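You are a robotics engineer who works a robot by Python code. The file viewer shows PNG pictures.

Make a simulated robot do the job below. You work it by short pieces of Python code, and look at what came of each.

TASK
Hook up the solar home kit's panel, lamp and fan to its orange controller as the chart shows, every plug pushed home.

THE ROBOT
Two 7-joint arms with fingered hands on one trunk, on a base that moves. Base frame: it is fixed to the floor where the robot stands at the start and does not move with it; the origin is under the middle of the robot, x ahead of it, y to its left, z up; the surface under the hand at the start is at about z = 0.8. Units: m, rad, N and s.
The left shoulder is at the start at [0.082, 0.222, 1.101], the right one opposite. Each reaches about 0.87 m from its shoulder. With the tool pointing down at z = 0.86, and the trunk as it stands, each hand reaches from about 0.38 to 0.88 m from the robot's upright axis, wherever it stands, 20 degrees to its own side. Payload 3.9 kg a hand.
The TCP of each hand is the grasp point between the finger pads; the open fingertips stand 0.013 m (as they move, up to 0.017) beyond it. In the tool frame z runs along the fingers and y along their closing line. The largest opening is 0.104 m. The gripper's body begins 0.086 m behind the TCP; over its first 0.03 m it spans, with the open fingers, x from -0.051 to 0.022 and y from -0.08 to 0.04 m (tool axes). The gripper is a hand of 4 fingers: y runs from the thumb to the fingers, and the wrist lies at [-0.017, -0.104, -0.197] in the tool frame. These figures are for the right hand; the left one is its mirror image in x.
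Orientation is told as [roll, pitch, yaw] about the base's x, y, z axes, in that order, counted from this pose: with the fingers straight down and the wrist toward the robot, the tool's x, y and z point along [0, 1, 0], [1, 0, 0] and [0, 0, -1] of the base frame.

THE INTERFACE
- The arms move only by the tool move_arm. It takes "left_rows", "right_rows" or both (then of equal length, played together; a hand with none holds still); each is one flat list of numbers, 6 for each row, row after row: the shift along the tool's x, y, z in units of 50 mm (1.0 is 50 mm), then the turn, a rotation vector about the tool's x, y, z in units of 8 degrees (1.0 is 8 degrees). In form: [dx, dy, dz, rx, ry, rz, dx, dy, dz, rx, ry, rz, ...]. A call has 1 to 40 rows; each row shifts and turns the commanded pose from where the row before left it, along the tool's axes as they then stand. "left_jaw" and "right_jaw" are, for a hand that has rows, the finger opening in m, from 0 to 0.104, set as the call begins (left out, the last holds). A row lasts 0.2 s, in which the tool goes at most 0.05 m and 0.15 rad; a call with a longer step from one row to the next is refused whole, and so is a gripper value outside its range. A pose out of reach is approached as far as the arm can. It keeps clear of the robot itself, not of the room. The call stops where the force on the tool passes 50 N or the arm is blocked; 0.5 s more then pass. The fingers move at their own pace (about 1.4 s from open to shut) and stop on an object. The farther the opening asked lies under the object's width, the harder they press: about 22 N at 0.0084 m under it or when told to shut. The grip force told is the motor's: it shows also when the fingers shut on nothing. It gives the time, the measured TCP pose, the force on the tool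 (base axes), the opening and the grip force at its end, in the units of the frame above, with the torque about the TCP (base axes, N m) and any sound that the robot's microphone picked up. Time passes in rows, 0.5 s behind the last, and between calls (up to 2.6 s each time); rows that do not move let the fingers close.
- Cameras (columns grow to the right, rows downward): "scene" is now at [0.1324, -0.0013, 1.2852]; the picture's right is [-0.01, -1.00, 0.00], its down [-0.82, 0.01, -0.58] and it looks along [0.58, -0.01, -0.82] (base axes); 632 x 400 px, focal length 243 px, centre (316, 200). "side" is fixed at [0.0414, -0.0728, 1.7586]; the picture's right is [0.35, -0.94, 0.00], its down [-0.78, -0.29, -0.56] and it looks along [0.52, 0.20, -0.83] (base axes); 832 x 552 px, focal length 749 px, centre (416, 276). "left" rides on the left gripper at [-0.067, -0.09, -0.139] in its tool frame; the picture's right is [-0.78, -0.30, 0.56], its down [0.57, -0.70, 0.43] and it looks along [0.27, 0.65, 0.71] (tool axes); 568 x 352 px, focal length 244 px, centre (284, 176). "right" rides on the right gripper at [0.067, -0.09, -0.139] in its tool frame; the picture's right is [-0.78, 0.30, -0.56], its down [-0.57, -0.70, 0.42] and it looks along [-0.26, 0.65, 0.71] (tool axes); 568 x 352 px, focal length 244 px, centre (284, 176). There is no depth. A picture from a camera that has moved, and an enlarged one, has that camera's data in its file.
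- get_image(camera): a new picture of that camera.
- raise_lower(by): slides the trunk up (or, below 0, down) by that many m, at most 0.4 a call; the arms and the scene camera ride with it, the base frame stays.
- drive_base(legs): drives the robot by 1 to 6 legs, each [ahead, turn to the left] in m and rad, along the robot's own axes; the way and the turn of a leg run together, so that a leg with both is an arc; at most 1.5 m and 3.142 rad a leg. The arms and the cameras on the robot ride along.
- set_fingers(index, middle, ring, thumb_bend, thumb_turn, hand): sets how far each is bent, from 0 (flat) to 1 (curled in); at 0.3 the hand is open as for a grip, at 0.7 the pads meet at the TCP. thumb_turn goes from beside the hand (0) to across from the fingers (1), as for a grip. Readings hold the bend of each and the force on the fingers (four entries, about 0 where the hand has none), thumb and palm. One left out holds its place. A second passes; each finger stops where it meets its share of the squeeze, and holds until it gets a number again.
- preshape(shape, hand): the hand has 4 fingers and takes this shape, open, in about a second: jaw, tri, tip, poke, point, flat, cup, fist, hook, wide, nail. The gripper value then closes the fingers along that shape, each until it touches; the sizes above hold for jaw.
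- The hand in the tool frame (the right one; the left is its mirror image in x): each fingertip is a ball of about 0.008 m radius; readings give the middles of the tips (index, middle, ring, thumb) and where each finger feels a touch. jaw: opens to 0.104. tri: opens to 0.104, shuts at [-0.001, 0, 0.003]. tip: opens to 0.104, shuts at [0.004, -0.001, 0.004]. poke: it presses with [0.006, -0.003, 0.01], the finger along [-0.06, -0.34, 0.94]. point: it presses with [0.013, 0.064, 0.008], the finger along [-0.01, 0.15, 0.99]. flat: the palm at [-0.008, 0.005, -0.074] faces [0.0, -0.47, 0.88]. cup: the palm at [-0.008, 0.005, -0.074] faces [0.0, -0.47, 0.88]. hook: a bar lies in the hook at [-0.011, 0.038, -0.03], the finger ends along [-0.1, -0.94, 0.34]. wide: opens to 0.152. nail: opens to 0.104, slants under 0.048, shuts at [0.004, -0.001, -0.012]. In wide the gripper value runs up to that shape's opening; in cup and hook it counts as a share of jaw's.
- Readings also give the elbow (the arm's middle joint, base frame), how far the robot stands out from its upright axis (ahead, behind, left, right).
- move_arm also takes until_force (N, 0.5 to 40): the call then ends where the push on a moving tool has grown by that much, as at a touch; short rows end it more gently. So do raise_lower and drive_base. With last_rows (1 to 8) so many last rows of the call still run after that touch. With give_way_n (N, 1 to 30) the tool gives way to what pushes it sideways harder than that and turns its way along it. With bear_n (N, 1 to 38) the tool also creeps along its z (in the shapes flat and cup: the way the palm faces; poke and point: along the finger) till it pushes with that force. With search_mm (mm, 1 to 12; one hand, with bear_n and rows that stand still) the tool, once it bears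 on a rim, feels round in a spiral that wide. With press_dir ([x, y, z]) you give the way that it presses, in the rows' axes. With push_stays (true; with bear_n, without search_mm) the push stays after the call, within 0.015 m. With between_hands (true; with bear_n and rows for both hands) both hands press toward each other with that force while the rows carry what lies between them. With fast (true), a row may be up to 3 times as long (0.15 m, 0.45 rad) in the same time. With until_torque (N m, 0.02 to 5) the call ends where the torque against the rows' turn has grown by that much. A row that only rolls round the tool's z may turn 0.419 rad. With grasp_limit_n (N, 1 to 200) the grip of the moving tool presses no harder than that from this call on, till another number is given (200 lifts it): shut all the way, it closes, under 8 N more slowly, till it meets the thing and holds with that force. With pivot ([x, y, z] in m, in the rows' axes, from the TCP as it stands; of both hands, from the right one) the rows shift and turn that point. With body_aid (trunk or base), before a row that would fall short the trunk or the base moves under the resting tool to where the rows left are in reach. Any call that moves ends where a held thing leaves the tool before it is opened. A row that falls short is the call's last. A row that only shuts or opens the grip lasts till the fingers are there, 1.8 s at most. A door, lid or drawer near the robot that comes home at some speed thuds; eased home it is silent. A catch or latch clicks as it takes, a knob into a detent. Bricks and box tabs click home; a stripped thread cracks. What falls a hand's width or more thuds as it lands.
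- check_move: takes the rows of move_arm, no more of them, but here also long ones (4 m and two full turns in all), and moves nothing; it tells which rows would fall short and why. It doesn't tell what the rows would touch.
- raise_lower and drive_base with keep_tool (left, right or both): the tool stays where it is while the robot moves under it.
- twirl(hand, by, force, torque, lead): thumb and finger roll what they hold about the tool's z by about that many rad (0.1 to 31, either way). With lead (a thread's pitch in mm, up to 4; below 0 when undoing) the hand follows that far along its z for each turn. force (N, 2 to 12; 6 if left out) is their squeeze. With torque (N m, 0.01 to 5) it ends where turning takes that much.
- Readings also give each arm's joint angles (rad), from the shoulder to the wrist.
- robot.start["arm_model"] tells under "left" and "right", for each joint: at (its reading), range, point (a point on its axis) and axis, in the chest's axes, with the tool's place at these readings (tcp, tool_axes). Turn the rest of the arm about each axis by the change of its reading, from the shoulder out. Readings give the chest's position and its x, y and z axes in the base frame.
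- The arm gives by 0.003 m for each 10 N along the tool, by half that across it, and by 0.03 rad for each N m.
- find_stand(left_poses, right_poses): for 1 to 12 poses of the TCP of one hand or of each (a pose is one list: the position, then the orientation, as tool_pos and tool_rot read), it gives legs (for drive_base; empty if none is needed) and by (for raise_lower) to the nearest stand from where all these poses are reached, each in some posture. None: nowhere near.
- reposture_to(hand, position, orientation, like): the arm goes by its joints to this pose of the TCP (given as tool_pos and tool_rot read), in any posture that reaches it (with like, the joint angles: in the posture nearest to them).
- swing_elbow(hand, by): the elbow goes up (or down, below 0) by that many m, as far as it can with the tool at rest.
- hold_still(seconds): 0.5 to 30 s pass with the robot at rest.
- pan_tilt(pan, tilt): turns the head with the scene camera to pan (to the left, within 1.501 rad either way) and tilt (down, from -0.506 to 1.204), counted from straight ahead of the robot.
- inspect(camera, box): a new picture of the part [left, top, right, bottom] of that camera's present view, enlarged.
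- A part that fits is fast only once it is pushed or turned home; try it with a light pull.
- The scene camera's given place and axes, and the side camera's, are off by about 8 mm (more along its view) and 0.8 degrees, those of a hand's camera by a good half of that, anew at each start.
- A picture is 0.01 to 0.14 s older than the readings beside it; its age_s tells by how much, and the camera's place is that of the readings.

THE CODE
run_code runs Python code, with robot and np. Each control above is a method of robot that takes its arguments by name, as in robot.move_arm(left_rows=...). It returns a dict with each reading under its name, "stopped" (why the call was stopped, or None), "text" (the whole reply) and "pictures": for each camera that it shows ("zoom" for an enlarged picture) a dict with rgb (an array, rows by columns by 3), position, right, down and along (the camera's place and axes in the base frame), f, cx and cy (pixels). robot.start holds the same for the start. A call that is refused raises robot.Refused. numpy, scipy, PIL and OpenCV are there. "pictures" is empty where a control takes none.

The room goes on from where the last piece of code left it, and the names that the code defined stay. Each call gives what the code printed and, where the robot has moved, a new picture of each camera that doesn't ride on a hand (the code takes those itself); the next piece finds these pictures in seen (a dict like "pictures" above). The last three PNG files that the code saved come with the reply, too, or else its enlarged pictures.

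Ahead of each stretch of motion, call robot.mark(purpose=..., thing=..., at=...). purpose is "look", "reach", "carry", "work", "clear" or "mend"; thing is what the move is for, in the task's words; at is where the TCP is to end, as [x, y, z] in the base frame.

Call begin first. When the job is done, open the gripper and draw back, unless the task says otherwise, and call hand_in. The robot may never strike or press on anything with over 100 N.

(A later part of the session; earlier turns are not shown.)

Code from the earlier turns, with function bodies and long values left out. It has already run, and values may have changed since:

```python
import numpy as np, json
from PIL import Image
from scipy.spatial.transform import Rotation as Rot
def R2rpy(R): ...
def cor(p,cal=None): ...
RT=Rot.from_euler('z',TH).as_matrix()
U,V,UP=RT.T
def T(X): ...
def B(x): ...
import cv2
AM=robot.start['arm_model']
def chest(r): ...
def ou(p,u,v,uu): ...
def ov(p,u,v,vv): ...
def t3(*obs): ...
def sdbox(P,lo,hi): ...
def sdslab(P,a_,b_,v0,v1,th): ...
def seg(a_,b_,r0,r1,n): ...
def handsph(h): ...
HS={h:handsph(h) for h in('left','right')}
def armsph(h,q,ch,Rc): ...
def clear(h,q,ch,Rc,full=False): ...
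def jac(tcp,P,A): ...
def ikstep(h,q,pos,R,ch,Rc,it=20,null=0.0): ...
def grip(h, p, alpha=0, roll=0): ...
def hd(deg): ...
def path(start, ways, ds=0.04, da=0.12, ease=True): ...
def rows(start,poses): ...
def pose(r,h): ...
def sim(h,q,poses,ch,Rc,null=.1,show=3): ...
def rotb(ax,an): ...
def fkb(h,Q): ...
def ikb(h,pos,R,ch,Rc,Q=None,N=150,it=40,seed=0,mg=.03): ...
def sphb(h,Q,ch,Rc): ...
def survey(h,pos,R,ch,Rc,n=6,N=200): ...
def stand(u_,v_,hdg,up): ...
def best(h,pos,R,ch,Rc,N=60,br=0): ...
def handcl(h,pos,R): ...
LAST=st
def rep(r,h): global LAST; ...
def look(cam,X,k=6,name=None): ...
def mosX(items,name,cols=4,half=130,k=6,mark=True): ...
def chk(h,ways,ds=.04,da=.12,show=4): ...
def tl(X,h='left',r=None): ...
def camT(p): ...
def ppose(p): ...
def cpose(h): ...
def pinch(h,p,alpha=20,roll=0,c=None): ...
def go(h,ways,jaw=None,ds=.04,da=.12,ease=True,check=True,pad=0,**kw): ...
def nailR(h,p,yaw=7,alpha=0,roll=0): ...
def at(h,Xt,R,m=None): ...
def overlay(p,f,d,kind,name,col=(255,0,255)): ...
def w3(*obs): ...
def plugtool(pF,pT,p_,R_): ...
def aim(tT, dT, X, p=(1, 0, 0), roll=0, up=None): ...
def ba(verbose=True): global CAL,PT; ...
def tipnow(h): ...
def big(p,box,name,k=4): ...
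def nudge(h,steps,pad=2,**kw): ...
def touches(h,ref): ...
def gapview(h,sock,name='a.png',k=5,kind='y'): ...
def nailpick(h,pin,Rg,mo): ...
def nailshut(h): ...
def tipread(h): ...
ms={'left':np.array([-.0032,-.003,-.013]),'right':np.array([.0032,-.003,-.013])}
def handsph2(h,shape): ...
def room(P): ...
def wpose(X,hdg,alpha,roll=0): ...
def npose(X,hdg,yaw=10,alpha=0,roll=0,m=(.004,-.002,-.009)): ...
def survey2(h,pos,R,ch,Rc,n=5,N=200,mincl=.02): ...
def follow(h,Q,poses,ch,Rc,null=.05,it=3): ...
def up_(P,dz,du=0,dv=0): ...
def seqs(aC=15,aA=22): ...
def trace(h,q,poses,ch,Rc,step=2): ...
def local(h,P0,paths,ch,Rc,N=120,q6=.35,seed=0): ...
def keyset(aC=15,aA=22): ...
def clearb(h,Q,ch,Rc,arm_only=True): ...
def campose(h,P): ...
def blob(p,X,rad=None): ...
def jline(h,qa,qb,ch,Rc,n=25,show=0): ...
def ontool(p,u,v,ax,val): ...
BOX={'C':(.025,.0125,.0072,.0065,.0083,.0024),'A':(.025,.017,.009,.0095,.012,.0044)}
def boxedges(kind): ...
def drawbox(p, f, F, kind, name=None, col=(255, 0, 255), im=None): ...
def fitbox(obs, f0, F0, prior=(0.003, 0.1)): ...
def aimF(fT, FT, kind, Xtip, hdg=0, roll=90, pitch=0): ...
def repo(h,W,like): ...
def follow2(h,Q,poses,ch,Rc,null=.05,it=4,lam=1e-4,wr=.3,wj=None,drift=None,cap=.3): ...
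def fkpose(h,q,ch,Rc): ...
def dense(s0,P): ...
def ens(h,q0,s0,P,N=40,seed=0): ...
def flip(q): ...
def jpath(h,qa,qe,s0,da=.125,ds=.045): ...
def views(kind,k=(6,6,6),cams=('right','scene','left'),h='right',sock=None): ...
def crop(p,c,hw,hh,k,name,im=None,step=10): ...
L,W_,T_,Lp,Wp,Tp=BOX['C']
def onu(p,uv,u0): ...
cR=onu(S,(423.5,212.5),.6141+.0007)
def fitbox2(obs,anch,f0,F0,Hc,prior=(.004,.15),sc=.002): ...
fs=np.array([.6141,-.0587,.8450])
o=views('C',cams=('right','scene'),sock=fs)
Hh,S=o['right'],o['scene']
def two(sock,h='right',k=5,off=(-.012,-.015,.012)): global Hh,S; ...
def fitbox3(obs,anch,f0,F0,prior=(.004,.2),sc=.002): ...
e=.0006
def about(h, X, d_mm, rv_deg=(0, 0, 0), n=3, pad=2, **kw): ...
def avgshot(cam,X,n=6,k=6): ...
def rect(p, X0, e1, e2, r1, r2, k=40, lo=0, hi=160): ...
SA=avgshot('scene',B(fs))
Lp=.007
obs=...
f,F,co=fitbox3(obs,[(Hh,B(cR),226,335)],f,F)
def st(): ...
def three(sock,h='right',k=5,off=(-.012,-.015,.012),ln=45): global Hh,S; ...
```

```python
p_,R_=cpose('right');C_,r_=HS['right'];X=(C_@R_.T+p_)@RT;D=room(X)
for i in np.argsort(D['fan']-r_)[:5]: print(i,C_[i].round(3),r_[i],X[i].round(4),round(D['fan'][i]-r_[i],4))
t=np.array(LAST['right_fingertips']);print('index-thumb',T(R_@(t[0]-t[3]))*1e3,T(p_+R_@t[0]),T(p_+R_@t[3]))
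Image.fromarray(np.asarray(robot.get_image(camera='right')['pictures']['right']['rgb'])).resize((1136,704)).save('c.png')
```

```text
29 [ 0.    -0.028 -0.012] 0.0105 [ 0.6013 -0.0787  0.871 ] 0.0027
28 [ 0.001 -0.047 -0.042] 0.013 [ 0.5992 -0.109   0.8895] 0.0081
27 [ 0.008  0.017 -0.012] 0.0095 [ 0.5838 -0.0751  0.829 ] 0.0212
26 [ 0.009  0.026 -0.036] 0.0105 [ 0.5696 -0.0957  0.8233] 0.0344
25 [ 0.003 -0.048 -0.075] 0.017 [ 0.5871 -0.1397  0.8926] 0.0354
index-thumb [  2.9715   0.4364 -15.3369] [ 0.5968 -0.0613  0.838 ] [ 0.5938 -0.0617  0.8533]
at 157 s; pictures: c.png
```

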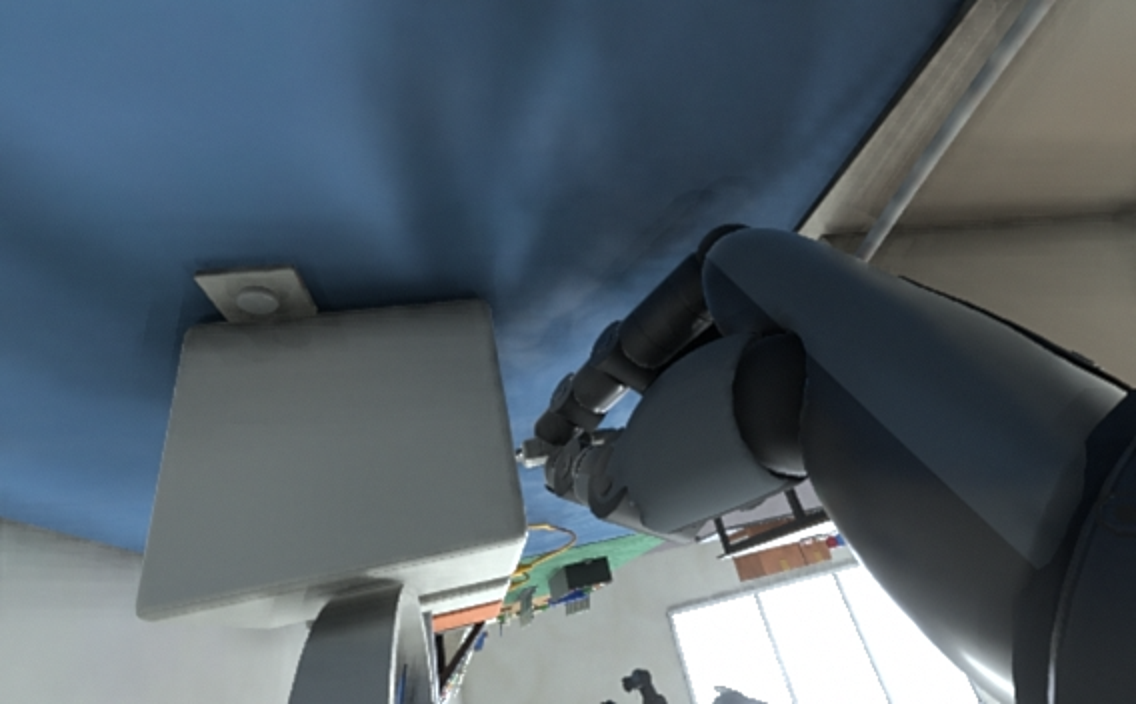

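```python
X=p_+R_@np.array([.0034,0,.0038]);P=[]
for s,d in[(.5,.5),(1,1.5),(1,3),(1,4.5),(1,6),(1,7.5),(1,9),(1,10.5),(1,12)]:
    Q=Rot.from_rotvec(B(np.radians([0,5,0]))*s).as_matrix();P.append((X+B([d*1e-3,0,-.0003*s])+Q@(p_-X),Q@R_))
robot.mark(purpose='work',thing="fan's white plug",at=[float(x) for x in p_+U*.006])
r=robot.move_arm(right_rows=rows((p_,R_),P)+[0.]*12,until_force=8);rep(r,'right')
three(fs)
```

```text
t 159.3 stop: stopped in row 10 (right hand): the force on the tool changed by as much as was asked; the commanded pose now lies on the row's line, as far along as the tool got | T [ 0.5957 -0.0647  0.8463] rot [-1.344, 0.908, -3.109] F [-2.1 -0.7 -2.3] M [-0.03, 0.07, 0.0] open 0.0 grip 12.5
  q [0.056, 1.524, -1.349, 1.566, -2.473, -0.726, 1.066] elb [ 0.552 -0.302  1.305] chest z 1.3473 clear (-0.003, 'fan', 48)
  tips [[0.0073, 0.0039, 0.0046], [-0.0106, -0.0018, -0.056], [-0.0308, -0.004, -0.0639], [-0.0048, -0.0048, 0.0013]] ff [15.5, 0.0, 0.1, 0.1, 13.0, 0.0] bend [0.7, 1.0, 1.0, 0.71, 1.0]
   ["right joints allow a turn about the tool's z of: [1.92, -0.524]", "stopped in row 10 (right hand): the force on the tool changed by as much as was asked; the commanded pose now lies on the row's line, as far along as the tool got"]
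a.png origin 0 0 k 2
mean F None ['right_touch: [[0.006, 0.0032, 0.0038], -, -, [0.0002, -0.0009, 0.002]]']
at 159 s; pictures: scene, side, a.png, b.png
```

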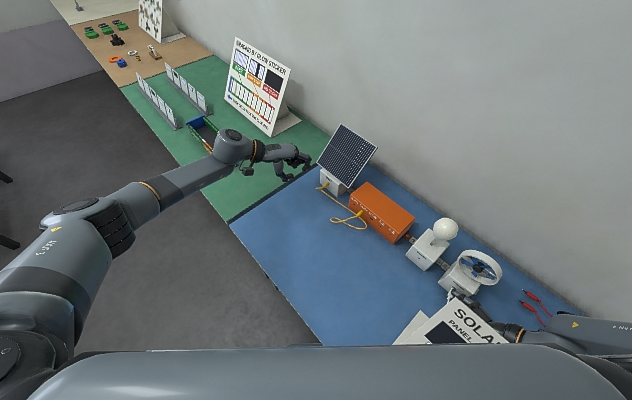

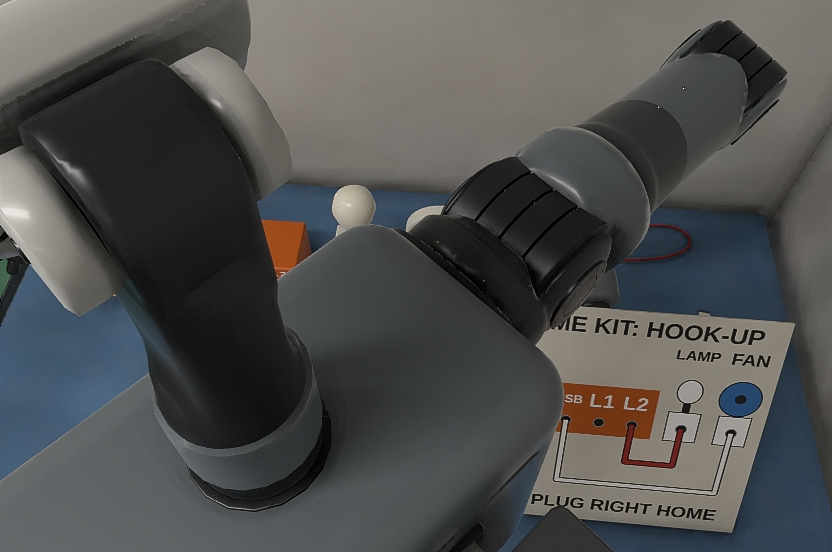

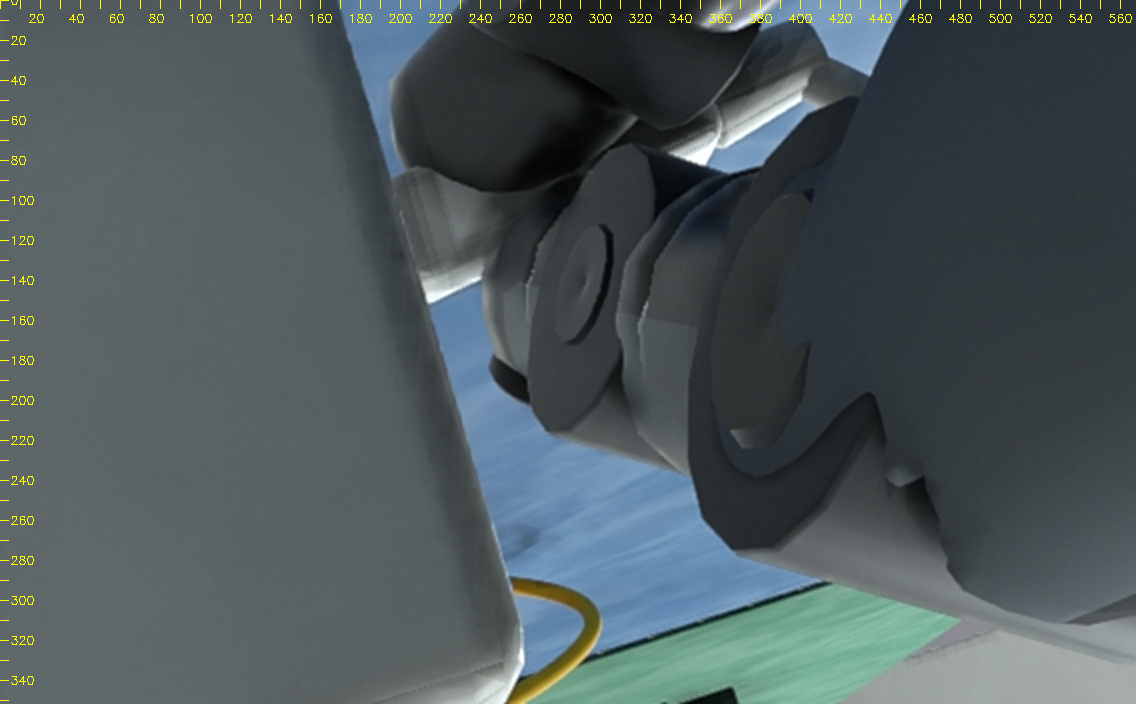

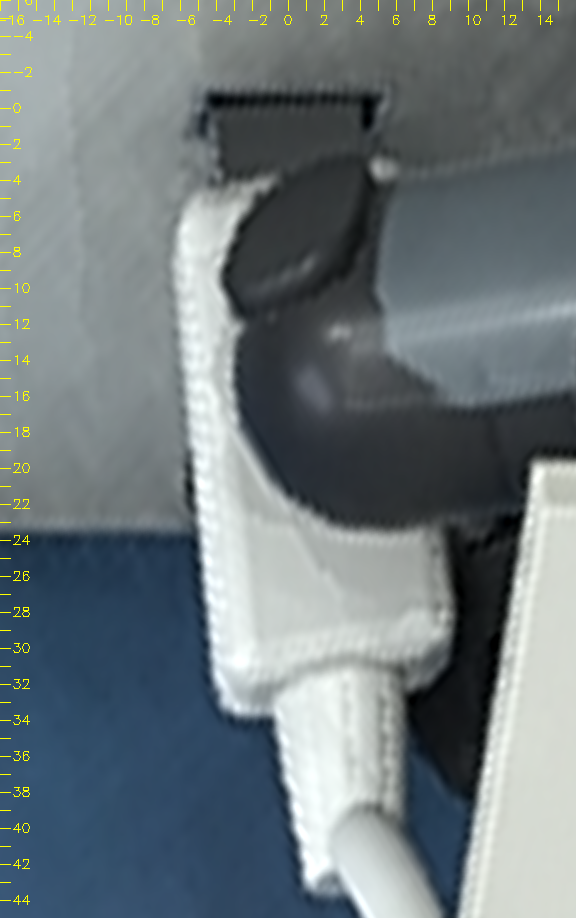

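```python
ch,Rc=chest(LAST);HS['left']=handsph2('left','nail')
def rightsph():
    C,r,tcp,Rt,P,A=armsph('right',LAST['right_joint angles'],ch,Rc);p_,R_=cpose('right');t=np.array(LAST['right_fingertips'])
    Ch,rh=HS['right'];Ch=Ch.copy();Ch[29]=(-.002,-.021,-.015);Ch[28]=(0,-.041,-.042)
    Ch=np.r_[Ch,t[[0,3]]];rh=np.r_[rh,.008,.008]
    return np.r_[C[:19],Ch@R_.T+p_],np.r_[r[:19],rh]
CR,rR=rightsph()
def leftvs(q,pose_,op=.022):
    C,r,*_=armsph('left',q,ch,Rc);Ch,rh=HS['left'];Ch=np.r_[Ch,[[-.008,op/2+.0075,-.012],[-.001,-op/2-.009,-.0134]]];rh=np.r_[rh,.008,.008]
    C=np.r_[C[:19],Ch@pose_[1].T+pose_[0]];r=np.r_[r[:19],rh];d=np.linalg.norm(C[:,None]-CR[None],axis=2)-r[:,None]-rR[None];i,j=np.unravel_index(d.argmin(),d.shape);return round(float(d.min()),4),int(i)-19,int(j)-19
sL=cpose('left');Xp=fs+[-.0385,0,0]
for roll in(35,50,65):
  for alpha in(0,12,24):
    for yaw in(15,31):
        R=nailR('left',U,yaw,alpha,roll*(-1 if T(nailR('left',U,yaw,alpha,30)[:,2])[1]>0 else 1));W=(at('left',Xp,R,ms['left']),R);Wp_=(W[0]+B([-.005,.07,.05]),R)
        P=path(sL,[Wp_,W],.04,.12,False);Q,err,cl,who,mg,spd,H=follow('left',np.array([LAST['left_joint angles']]),P,ch,Rc)
        print(roll,alpha,yaw,Q[0].round(2),'err %.3f arm %.3f %s mg %.2f'%(err[0],cl[0],who[0],mg[0]),handcl('left',*W)[:2],leftvs(Q[0],W),'z',T(R[:,2]).round(2))
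```

```text
35 0 15 [ 1.12 -0.38 -1.7   0.81  1.28 -1.3   2.89] err 0.220 arm 0.028 chart@22 mg 0.02 [('ring', 0.004), ('fan', 0.015)] (-0.0066, 29, 29) z [ 0.16 -0.55 -0.82]
35 0 31 [ 1.15 -0.38 -1.68  0.43  1.53 -1.32  2.86] err 0.301 arm 0.070 bulb@23 mg 0.02 [('fan', 0.004), ('ring', 0.008)] (-0.0117, 29, 29) z [ 0.16 -0.55 -0.82]
35 12 15 [ 0.99 -0.38 -1.76  0.61  1.06 -1.17  2.98] err 0.256 arm -0.005 chart@20 mg 0.02 [('ring', 0.018), ('fan', 0.019)] (-0.0048, 29, 29) z [ 0.35 -0.48 -0.8 ]
35 12 31 [ 1.02 -0.38 -1.67  0.51  1.24 -1.21  2.98] err 0.274 arm 0.033 chart@21 mg 0.02 [('fan', 0.011), ('bulb', 0.013)] (-0.0088, 29, 29) z [ 0.35 -0.48 -0.8 ]
35 24 15 [ 0.53 -0.38 -1.54  0.68  0.33 -1.24  2.98] err 0.217 arm -0.036 chart@20 mg 0.02 [('fan', 0.02), ('table', 0.021)] (-0.003, 29, 29) z [ 0.54 -0.39 -0.75]
35 24 31 [ 0.51 -0.38 -1.37  0.65  0.38 -1.29  2.98] err 0.240 arm -0.007 chart@22 mg 0.02 [('fan', 0.014), ('table', 0.019)] (-0.0058, 29, 29) z [ 0.54 -0.39 -0.75]
50 0 15 [ 1.07 -0.38 -1.69  0.53  1.48 -1.07  2.57] err 0.217 arm 0.042 chart@20 mg 0.02 [('bulb', -0.001), ('table', 0.015)] (-0.0007, 29, 29) z [ 0.21 -0.74 -0.64]
50 0 31 [ 1.06 -0.38 -1.59  0.69  1.54 -1.21  2.77] err 0.195 arm 0.063 bulb@24 mg 0.02 [('bulb', -0.022), ('stem', -0.013)] (-0.0042, 29, 29) z [ 0.21 -0.74 -0.64]
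50 12 15 [ 0.89 -0.38 -1.65  0.77  1.06 -1.02  2.89] err 0.116 arm -0.014 chart@22 mg 0.02 [('table', 0.015), ('bulb', 0.015)] (0.001, 29, 29) z [ 0.41 -0.66 -0.63]
50 12 31 [ 1.06 -0.38 -1.7   0.62  1.5  -0.99  2.93] err 0.177 arm 0.033 chart@24 mg 0.02 [('bulb', -0.011), ('stem', 0.005)] (-0.0027, 31, 31) z [ 0.41 -0.66 -0.63]
50 24 15 [ 0.5  -0.38 -1.47  0.85  0.43 -1.06  2.98] err 0.093 arm -0.035 chart@22 mg 0.02 [('table', 0.015), ('fan', 0.022)] (0.0018, 31, 31) z [ 0.58 -0.56 -0.59]
50 24 31 [ 0.53 -0.38 -1.34  0.8   0.6  -1.12  2.98] err 0.120 arm -0.008 chart@24 mg 0.02 [('table', 0.014), ('fan', 0.016)] (-0.0017, 31, 31) z [ 0.58 -0.56 -0.59]
65 0 15 [ 2.12 -0.38 -2.55  1.25  1.41  0.42  2.98] err 0.380 arm 0.082 self@16 mg 0.02 [('bulb', -0.022), ('stem', -0.012)] (0.0025, 31, 31) z [ 0.25 -0.87 -0.42]
65 0 31 [ 2.21 -0.38 -2.55  1.24  1.35  0.6   2.98] err 0.492 arm 0.075 self@16 mg 0.02 [('stem', -0.024), ('bulb', -0.009)] (-0.0019, 31, 31) z [ 0.25 -0.87 -0.42]
65 12 15 [ 0.98 -0.38 -1.72  0.84  1.43 -0.74  2.73] err 0.026 arm 0.003 chart@23 mg 0.02 [('table', 0.004), ('bulb', 0.007)] (0.0027, 31, 31) z [ 0.44 -0.79 -0.41]
65 12 31 [ 2.04 -0.38 -2.55  1.3   1.47  0.38  2.98] err 0.413 arm 0.084 self@18 mg 0.02 [('bulb', 0.005), ('table', 0.006)] (-0.001, 31, 31) z [ 0.44 -0.79 -0.41]
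65 24 15 [ 0.41 -0.38 -1.32  0.92  0.53 -0.9   2.81] err 0.025 arm -0.031 chart@24 mg 0.02 [('table', 0.003), ('fan', 0.025)] (0.0031, 31, 31) z [ 0.62 -0.68 -0.39]
65 24 31 [ 0.56 -0.38 -1.32  0.86  0.89 -0.93  2.9 ] err 0.033 arm -0.000 chart@26 mg 0.02 [('table', 0.004), ('fan', 0.018)] (0.0001, 31, 31) z [ 0.62 -0.68 -0.39]
at 159 s; pictures: none, as the robot has not moved
```

```python
rs=np.random.RandomState(1);rgL=np.array(AM['left']['range'])
for roll in(45,60,75,88):
  for alpha in(5,20,35):
    for yaw in(10,25):
        R=nailR('left',hd(0),yaw,alpha,-roll);W=(at('left',Xp,R,ms['left']),R)
        Q0=rgL[:,0]+rs.rand(80,7)*(rgL[:,1]-rgL[:,0]);Q,err,cl,who,mg,spd,H=follow('left',Q0,[W]*14,ch,Rc)
        t_,Rt_,_,_=fkb('left',Q);e_=np.linalg.norm(t_@Rc.T+ch-W[0],axis=1)+.3*np.linalg.norm(Rot.from_matrix(Rc@Rt_@R.T).as_rotvec(),axis=1);c_=H[-1][1];ok=np.where(e_<.002)[0]
        if len(ok):
            i=ok[c_[ok].argmax()];print(roll,alpha,yaw,len(ok),Q[i].round(2),'%.3f'%c_[i],H[-1][2][i],handcl('left',*W)[:2],leftvs(Q[i],W),'z',T(R[:,2]).round(2))
        else: print(roll,alpha,yaw,'none %.3f'%e_.min(),T(R[:,2]).round(2))
```

```text
45 5 10 none 0.118 [ 0.09 -0.7  -0.7 ]
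45 5 25 none 0.166 [ 0.09 -0.7  -0.7 ]
45 20 10 none 0.120 [ 0.34 -0.66 -0.66]
45 20 25 none 0.129 [ 0.34 -0.66 -0.66]
45 35 10 none 0.066 [ 0.57 -0.58 -0.58]
45 35 25 none 0.078 [ 0.57 -0.58 -0.58]
60 5 10 none 0.075 [ 0.09 -0.86 -0.5 ]
60 5 25 none 0.117 [ 0.09 -0.86 -0.5 ]
60 20 10 none 0.039 [ 0.34 -0.81 -0.47]
60 20 25 none 0.122 [ 0.34 -0.81 -0.47]
60 35 10 17 [ 0.65 -0.36 -1.26  0.7  -2.38  0.74 -0.71] -0.001 chart [('table', 0.006), ('foot', 0.021)] (0.0058, 31, 31) z [ 0.57 -0.71 -0.41]
60 35 25 none 0.020 [ 0.57 -0.71 -0.41]
75 5 10 none 0.070 [ 0.09 -0.96 -0.26]
75 5 25 none 0.108 [ 0.09 -0.96 -0.26]
75 20 10 none 0.030 [ 0.34 -0.91 -0.24]
75 20 25 none 0.080 [ 0.34 -0.91 -0.24]
75 35 10 28 [ 1.09 -0.37 -2.25  0.72 -0.28  0.22 -1.46] 0.045 chart [('table', -0.004), ('foot', 0.013)] (0.0062, 31, 31) z [ 0.57 -0.79 -0.21]
75 35 25 18 [ 0.66 -0.34 -1.41  0.87  1.21 -0.75  2.6 ] 0.011 chart [('table', -0.004), ('foot', 0.018)] (0.0032, 31, 31) z [ 0.57 -0.79 -0.21]
88 5 10 none 0.094 [ 0.09 -1.   -0.03]
88 5 25 none 0.135 [ 0.09 -1.   -0.03]
88 20 10 none 0.076 [ 0.34 -0.94 -0.03]
88 20 25 none 0.056 [ 0.34 -0.94 -0.03]
88 35 10 41 [ 0.99 -0.36 -2.27  0.69  0.33  0.34 -2.04] 0.066 self [('table', -0.011), ('foot', 0.005)] (0.0039, 30, 27) z [ 0.57 -0.82 -0.03]
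88 35 25 none 0.021 [ 0.57 -0.82 -0.03]
at 159 s; pictures: none, as the robot has not moved
```

```python
p_,R_=cpose('right');t=np.array(LAST['right_fingertips']);print('index-thumb',T(R_@(t[0]-t[3]))*1e3,(T(p_+R_@t[0])-fs)*1e3,(T(p_+R_@t[3])-fs)*1e3)
print('tool axes',[T(R_[:,i]).round(2) for i in range(3)])
HS['right']=handsph2('right','nail');q0=np.array(LAST['right_joint angles'])
for roll in(0,20,35,50,65):
  for alpha in(0,15,28):
    for yaw in(15,31):
        R=nailR('right',hd(0),yaw,alpha,roll);W=(at('right',Xp,R,ms['right']),R)
        P=path((p_,R_),[W],.02,.1,False);Q,err,cl,who,mg,spd,H=follow('right',q0[None],P,ch,Rc)
        print(roll,alpha,yaw,Q[0].round(2),'err %.3f arm %.3f %s mg %.2f'%(err[0],cl[0],who[0],mg[0]),handcl('right',W[0]+U*.005,R)[:2])
HS['right']=handsph2('right','tip')
```

```text
index-thumb [  4.4913  -0.6436 -14.5741] [-13.9255  -4.8643  -8.0469] [-18.4168  -4.2207   6.5272]
tool axes [array([ 0.69, -0.41, -0.6 ]), array([-0.6 ,  0.15, -0.79]), array([ 0.41,  0.9 , -0.14])]
0 0 15 [ 1.88  0.11 -2.55  2.   -2.84 -0.44  2.58] err 0.333 arm 0.030 ring@5 mg 0.02 [('bulb', 0.002), ('fan', 0.013)]
0 0 31 [ 1.85  0.3  -2.55  1.94 -2.84 -0.56  2.73] err 0.322 arm 0.029 ring@5 mg 0.02 [('fan', -0.001), ('ring', -0.001)]
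0 15 15 [ 1.13  1.13 -2.12  1.72 -1.79  1.16  0.58] err 0.135 arm -0.008 bulb@16 mg 0.02 [('bulb', 0.009), ('fan', 0.02)]
0 15 31 [ 1.88  0.07 -2.55  2.03 -2.78 -0.29  2.86] err 0.312 arm 0.032 ring@5 mg 0.02 [('fan', 0.006), ('ring', 0.012)]
0 28 15 [ 0.92  1.12 -1.86  1.78 -2.1   1.38  0.83] err 0.000 arm -0.002 chart@12 mg 0.41 [('fan', 0.022), ('bulb', 0.034)]
0 28 31 [ 0.94  1.2  -1.87  1.77 -1.98  1.22  0.95] err 0.000 arm 0.006 bulb@15 mg 0.41 [('fan', 0.014), ('ring', 0.031)]
20 0 15 [ 1.89  0.54 -2.55  2.14 -2.84 -0.07  2.16] err 0.317 arm 0.025 ring@6 mg 0.02 [('ring', -0.004), ('fan', 0.011)]
20 0 31 [ 1.88  0.7  -2.55  2.07 -2.84 -0.28  2.33] err 0.312 arm 0.024 ring@5 mg 0.02 [('ring', -0.015), ('fan', -0.001)]
20 15 15 [ 1.22  1.31 -2.26  1.89 -1.99  0.76  0.68] err 0.012 arm 0.010 chart@12 mg 0.02 [('ring', 0.012), ('fan', 0.02)]
20 15 31 [ 1.87  0.66 -2.55  2.1  -2.42  0.05  2.01] err 0.301 arm 0.027 ring@6 mg 0.02 [('ring', 0.004), ('fan', 0.009)]
20 28 15 [ 0.36  1.37 -1.26  1.99 -2.42  1.21  0.77] err 0.000 arm -0.017 chart@13 mg 0.42 [('fan', 0.022), ('table', 0.028)]
20 28 31 [ 0.65  1.45 -1.59  1.96 -2.2   0.94  0.95] err 0.000 arm -0.003 chart@11 mg 0.42 [('fan', 0.014), ('table', 0.025)]
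35 0 15 [ 1.77  0.99 -2.55  2.08 -2.78  0.03  1.66] err 0.275 arm 0.022 ring@6 mg 0.02 [('ring', -0.006), ('fan', 0.016)]
35 0 31 [ 1.75  1.04 -2.55  2.01 -2.84 -0.21  1.99] err 0.264 arm 0.023 ring@6 mg 0.02 [('ring', -0.007), ('fan', 0.004)]
35 15 15 [ 1.05  1.5  -2.13  1.97 -2.23  0.53  0.73] err 0.000 arm 0.009 chart@10 mg 0.30 [('ring', 0.013), ('fan', 0.02)]
35 15 31 [ 1.54  1.2  -2.55  1.94 -2.21  0.11  1.25] err 0.137 arm 0.026 ring@6 mg 0.02 [('fan', 0.011), ('ring', 0.013)]
35 28 15 [-0.29  1.34 -0.6   2.05 -2.57  0.99  0.6 ] err 0.000 arm -0.020 chart@10 mg 0.30 [('table', 0.021), ('fan', 0.022)]
35 28 31 [ 0.15  1.55 -1.12  2.01 -2.32  0.68  0.88] err 0.000 arm -0.003 chart@8 mg 0.42 [('fan', 0.014), ('table', 0.019)]
50 0 15 [ 1.41  1.34 -2.55  1.89 -2.7  -0.06  1.19] err 0.065 arm 0.019 ring@7 mg 0.02 [('ring', 0.007), ('table', 0.015)]
50 0 31 [ 1.42  1.32 -2.55  1.83 -2.84 -0.28  1.62] err 0.078 arm 0.016 ring@6 mg 0.02 [('fan', 0.007), ('ring', 0.01)]
50 15 15 [ 0.38  1.64 -1.48  1.96 -2.33  0.29  0.6 ] err 0.000 arm 0.013 chart@8 mg 0.41 [('table', 0.015), ('fan', 0.02)]
50 15 31 [ 1.21  1.49 -2.42  1.9  -2.52 -0.01  1.24] err 0.000 arm 0.024 ring@6 mg 0.15 [('fan', 0.011), ('table', 0.015)]
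50 28 15 [-0.75  1.02 -0.12  2.   -2.53  0.72  0.17] err 0.005 arm -0.016 chart@8 mg 0.33 [('table', 0.014), ('strut2', 0.019)]
50 28 31 [-0.42  1.49 -0.6   1.95 -2.26  0.37  0.63] err 0.000 arm 0.003 chart@6 mg 0.43 [('table', 0.013), ('fan', 0.014)]
65 0 15 [ 0.99  1.53 -2.25  1.77 -2.57 -0.29  0.8 ] err 0.000 arm 0.026 ring@7 mg 0.29 [('table', 0.005), ('fan', 0.018)]
65 0 31 [ 1.09  1.46 -2.38  1.69 -2.71 -0.5   1.21] err 0.000 arm 0.018 ring@5 mg 0.16 [('fan', 0.007), ('table', 0.008)]
65 15 15 [ 0.06  1.62 -1.28  1.84 -2.13 -0.1   0.29] err 0.000 arm 0.025 chart@6 mg 0.41 [('table', 0.004), ('fan', 0.02)]
65 15 31 [ 0.68  1.6  -1.93  1.8  -2.46 -0.29  0.97] err 0.000 arm 0.037 ring@4 mg 0.40 [('table', 0.005), ('fan', 0.011)]
65 28 15 [-0.4   1.47 -0.95  1.88 -1.02 -0.32 -0.9 ] err 0.000 arm -0.000 chart@6 mg 0.44 [('table', 0.002), ('strut2', 0.012)]
65 28 31 [-0.21  1.56 -1.01  1.83 -2.02 -0.15  0.45] err 0.000 arm 0.015 chart@3 mg 0.45 [('table', 0.003), ('fan', 0.014)]
at 159 s; pictures: none, as the robot has not moved
```

```python
robot.mark(purpose='mend',thing="fan's white plug",at=[float(x) for x in p_+B([0,.002,.0005])])
r=nudge('right',[(0,.7,.3),(0,1.4,.6),(0,2,.8)],pad=5,grasp_limit_n=7,right_jaw=0.)
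three(fs);p_,R_=cpose('right');t=np.array(LAST['right_fingertips']);print('index-thumb',T(R_@(t[0]-t[3]))*1e3)
```

```text
t 160.9 stop: None | T [ 0.5953 -0.0634  0.8455] rot [-1.343, 0.908, -3.109] F [-5.  -4.  -2.5] M [-0.05, 0.04, 0.01] open 0.0 grip 7.0
  q [0.059, 1.525, -1.347, 1.571, -2.471, -0.719, 1.066] elb [ 0.552 -0.302  1.305] chest z 1.3478 clear (-0.004, 'fan', 48)
  tips [[0.0073, 0.0039, 0.0046], [-0.0106, -0.0018, -0.056], [-0.0308, -0.004, -0.0639], [-0.0045, -0.0061, 0.0014]] ff [10.7, 0.0, 0.0, 0.1, 9.1, 0.0] bend [0.7, 1.0, 1.0, 0.69, 1.0]
   ["right joints allow a turn about the tool's z of: [1.92, -0.524]"]
  moved mm [-1.8  1.2  0.5]
a.png origin 0 0 k 2
mean F [-4.95 -2.41 -1.56] ['right_touch: [[0.0063, 0.0026, 0.0046], -, -, [-0.0001, -0.0019, 0.0019]]']
index-thumb [  3.4693  -0.4244 -15.4034]
at 161 s; pictures: scene, side, a.png, b.png
```

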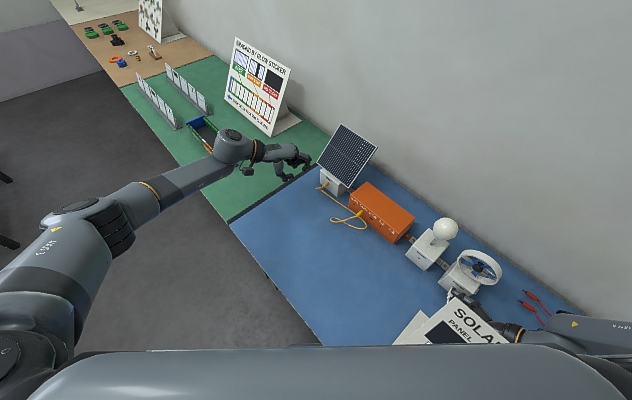

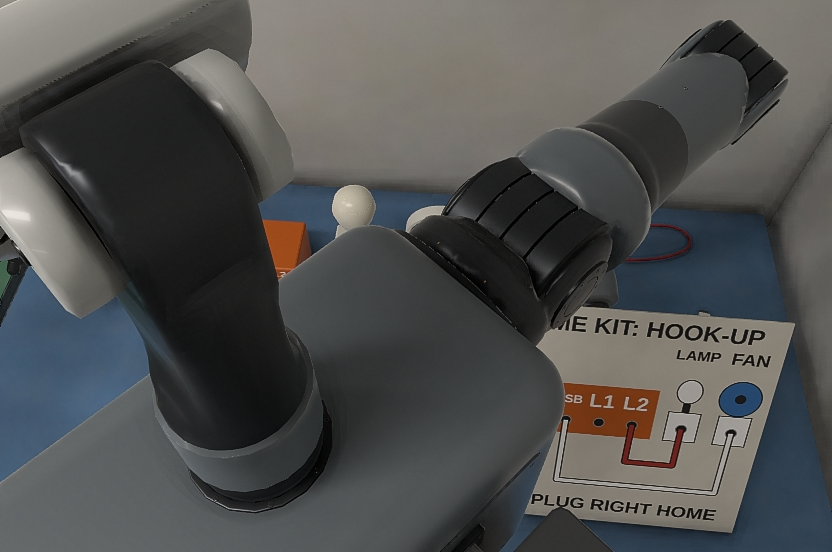

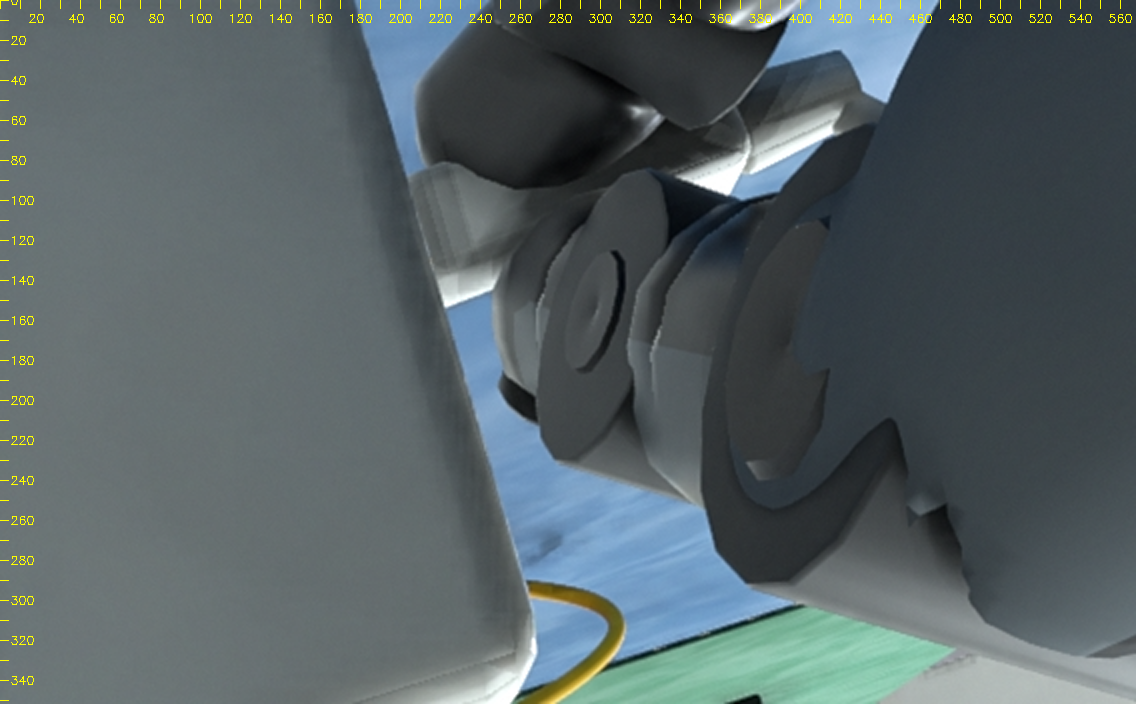

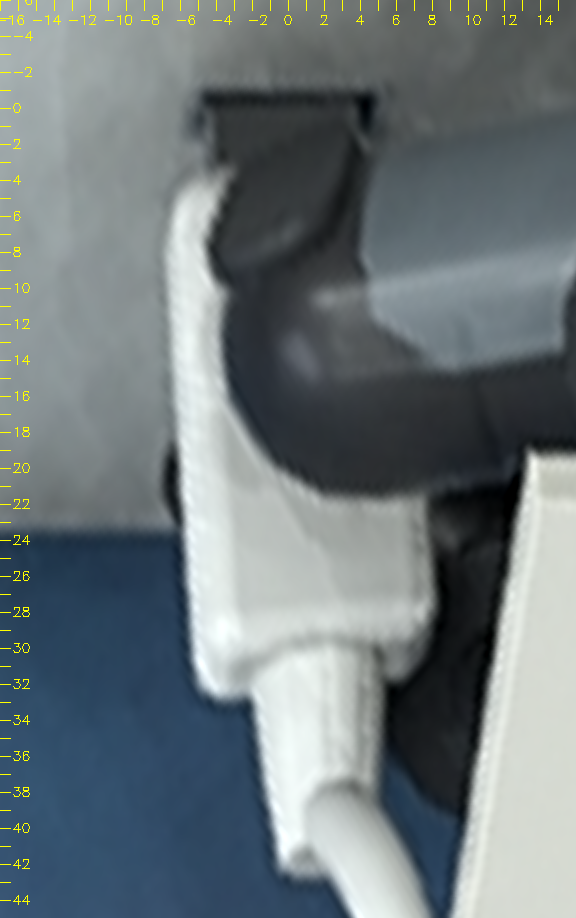

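```python
Ch,rh=handsph2('right','tip');Ch=Ch.copy();Ch[29]=(-.003,-.019,-.014);Ch[28]=(-.001,-.038,-.04)
HS['right']=(np.r_[Ch,t[[0,3]]],np.r_[rh,.008,.008]);ch,Rc=chest(LAST)
X=p_+R_@(t[0]+t[3])/2
for pt,yw in[(0,0),(10,-6),(15,-6),(15,-12),(20,-12),(20,-18)]:
    Q=Rot.from_rotvec(B(np.radians([0,pt,0]))).as_matrix()@Rot.from_rotvec(UP*np.radians(yw)).as_matrix();W=(X+U*.005+Q@(p_-X),Q@R_)
    Qq,err,cl,who,mg,spd,H=follow('right',np.array([LAST['right_joint angles']]),path((p_,R_),[W],.02,.05,False),ch,Rc)
    Xs=(HS['right'][0]@W[1].T+W[0])@RT;D=room(Xs);print(pt,yw,Qq[0].round(2),cl.round(3),who,'mg',mg.round(2),handcl('right',*W),'fan',[(int(i),round(float(D['fan'][i]-HS['right'][1][i]),3)) for i in np.argsort(D['fan']-HS['right'][1])[:4]],'i-t',(T(W[1]@(t[0]-t[3]))*1e3).round(1))
print(T(np.array(LAST['right_moment'])))
```

```text
0 0 [ 0.12  1.52 -1.42  1.56 -2.45 -0.74  1.06] [0.08] ['chart@0'] mg [0.42] [('fan', 0.001), ('table', 0.013), ('ring', 0.026)] fan [(28, 0.001), (29, 0.002), (30, 0.003), (31, 0.007)] i-t [  3.5  -0.4 -15.4]
10 -6 [ 0.3   1.54 -1.64  1.57 -2.37 -0.77  1.23] [0.076] ['chart@0'] mg [0.42] [('fan', -0.0), ('table', 0.02), ('ring', 0.025)] fan [(28, -0.0), (29, 0.0), (30, 0.004), (31, 0.005)] i-t [  0.7  -0.8 -15.8]
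15 -6 [ 0.43  1.53 -1.78  1.55 -2.39 -0.81  1.34] [0.077] ['chart@0'] mg [0.41] [('fan', -0.002), ('ring', 0.022), ('table', 0.023)] fan [(28, -0.002), (29, -0.002), (31, 0.004), (30, 0.005)] i-t [ -0.7  -0.8 -15.8]
15 -12 [ 0.3   1.56 -1.64  1.62 -2.31 -0.73  1.3 ] [0.068] ['chart@6'] mg [0.43] [('fan', 0.0), ('table', 0.024), ('ring', 0.026)] fan [(29, 0.0), (28, 0.0), (31, 0.004), (30, 0.005)] i-t [ -0.8  -1.1 -15.7]
20 -12 [ 0.46  1.55 -1.81  1.6  -2.34 -0.77  1.43] [0.075] ['chart@2'] mg [0.42] [('fan', -0.002), ('ring', 0.023), ('table', 0.026)] fan [(28, -0.002), (29, -0.002), (31, 0.004), (30, 0.006)] i-t [ -2.2  -1.1 -15.6]
20 -18 [ 0.33  1.58 -1.66  1.66 -2.26 -0.68  1.39] [0.059] ['chart@9'] mg [0.43] [('fan', -0.0), ('table', 0.026), ('ring', 0.026)] fan [(29, -0.0), (28, 0.0), (31, 0.004), (30, 0.006)] i-t [ -2.3  -1.5 -15.6]
[-0.037   0.0522  0.01  ]
at 161 s; pictures: none, as the robot has not moved
```

```python
r=about('right',X,(0,0,0),(0,14,-10),n=5,pad=3,until_force=6)
three(fs);p_,R_=cpose('right');t=np.array(LAST['right_fingertips']);print('index-thumb',T(R_@(t[0]-t[3]))*1e3)
```

```text
hand clearance [('fan', 0.004), ('table', 0.022), ('foot', 0.03)]
t 162.7 stop: None | T [ 0.5954 -0.0612  0.8485] rot [-1.249, 0.677, 3.069] F [-4.2 -0.2  0. ] M [-0.01, 0.0, 0.01] open 0.0 grip 6.6
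  q [0.096, 1.552, -1.386, 1.611, -2.433, -0.723, 1.337] elb [ 0.558 -0.3    1.315] chest z 1.3478 clear (0.002, 'fan', 47)
  tips [[0.0069, 0.0035, 0.0045], [-0.0106, -0.0018, -0.056], [-0.0308, -0.004, -0.0639], [-0.0049, -0.0062, 0.0012]] ff [10.2, 0.1, 0.0, 0.0, 10.6, 0.1] bend [0.7, 1.0, 1.0, 0.69, 1.0]
   ["right joints allow a turn about the tool's z of: [1.92, -0.524]"]
a.png origin 0 0 k 2
mean F [-4.2  -1.72  0.5 ] ['right_touch: [[0.0054, 0.0028, 0.0043], -, -, [0.0001, -0.0017, 0.0021]]']
index-thumb [ -0.1115  -0.602  -15.6155]
at 163 s; pictures: scene, side, a.png, b.png
```

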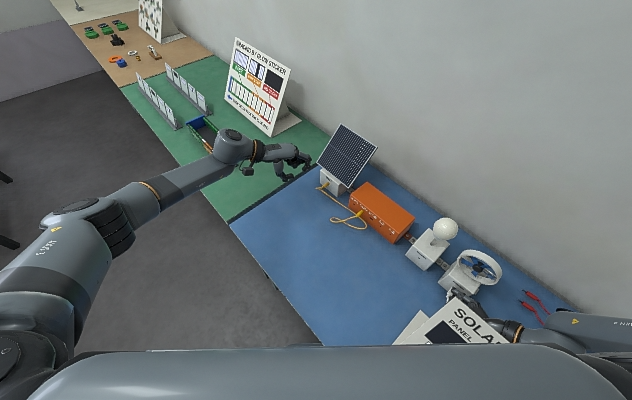

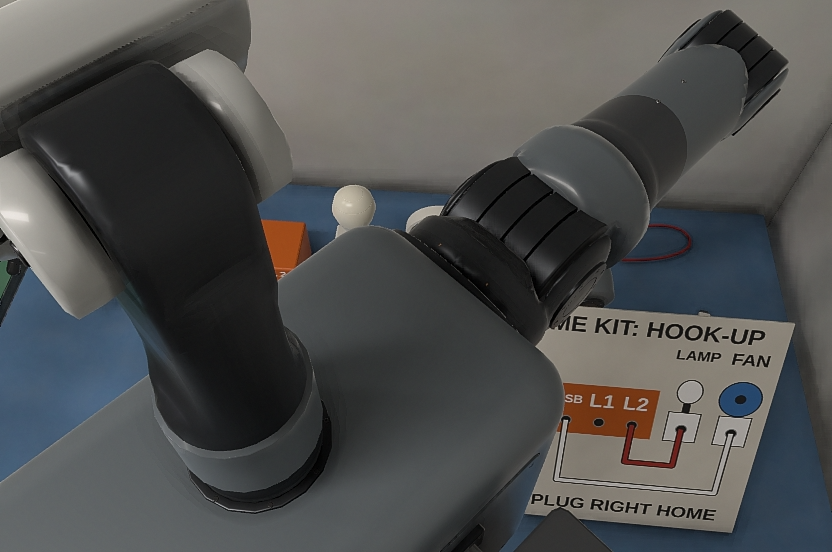

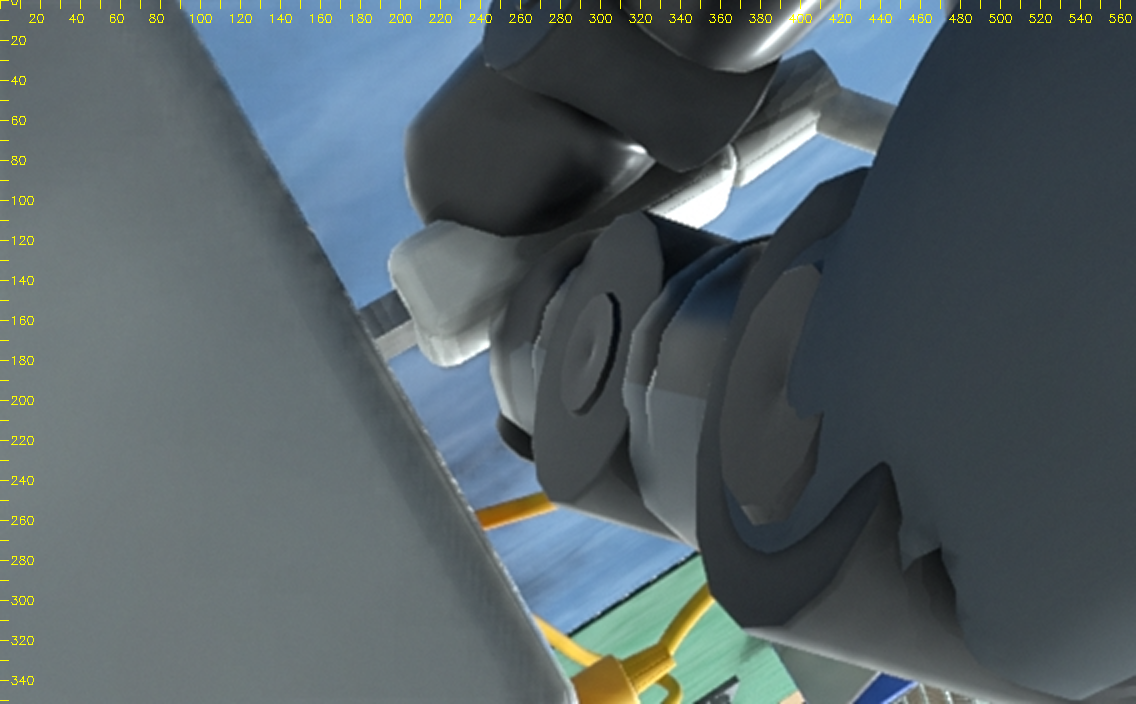

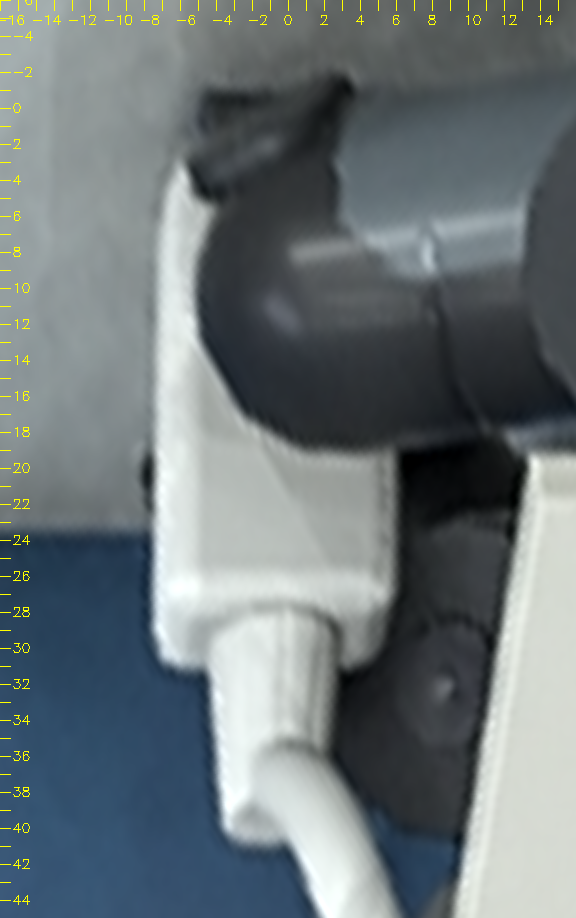

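```python
robot.mark(purpose='work',thing="fan's white plug",at=[float(x) for x in p_+U*.0045])
r=nudge('right',[(1,0,0),(2,0,0),(3,0,0),(4,0,0),(5,0,0),(6,0,0),(7,0,0)],pad=3,grasp_limit_n=11,right_jaw=0.,until_force=9)
three(fs);p_,R_=cpose('right');t=np.array(LAST['right_fingertips']);print('index-thumb',T(R_@(t[0]-t[3]))*1e3)
```

```text
t 164.9 stop: None | T [ 0.6    -0.063   0.8489] rot [-1.247, 0.673, 3.073] F [-10.1  -2.9  -0.9] M [-0.03, 0.05, 0.0] open 0.0 grip 11.5
  q [0.106, 1.552, -1.391, 1.602, -2.447, -0.726, 1.36] elb [ 0.555 -0.299  1.313] chest z 1.3493 clear (-0.001, 'fan', 48)
  tips [[0.0074, 0.0043, 0.0052], [-0.0106, -0.0018, -0.056], [-0.0308, -0.004, -0.0639], [-0.006, -0.0039, 0.0009]] ff [13.5, 0.0, 0.0, 0.0, 12.8, 0.0] bend [0.7, 1.0, 1.0, 0.72, 1.0]
   ["right joints allow a turn about the tool's z of: [1.92, -0.524]"]
  moved mm [ 2.7 -1.4 -1.1]
a.png origin 0 0 k 2
mean F [-9.3  -2.54 -0.74] ['right_touch: [[0.0057, 0.0043, 0.0025], -, -, [-0.0007, 0.0004, 0.0019]]']
index-thumb [  2.1211  -0.9918 -16.1185]
at 165 s; pictures: scene, side, a.png, b.png
```

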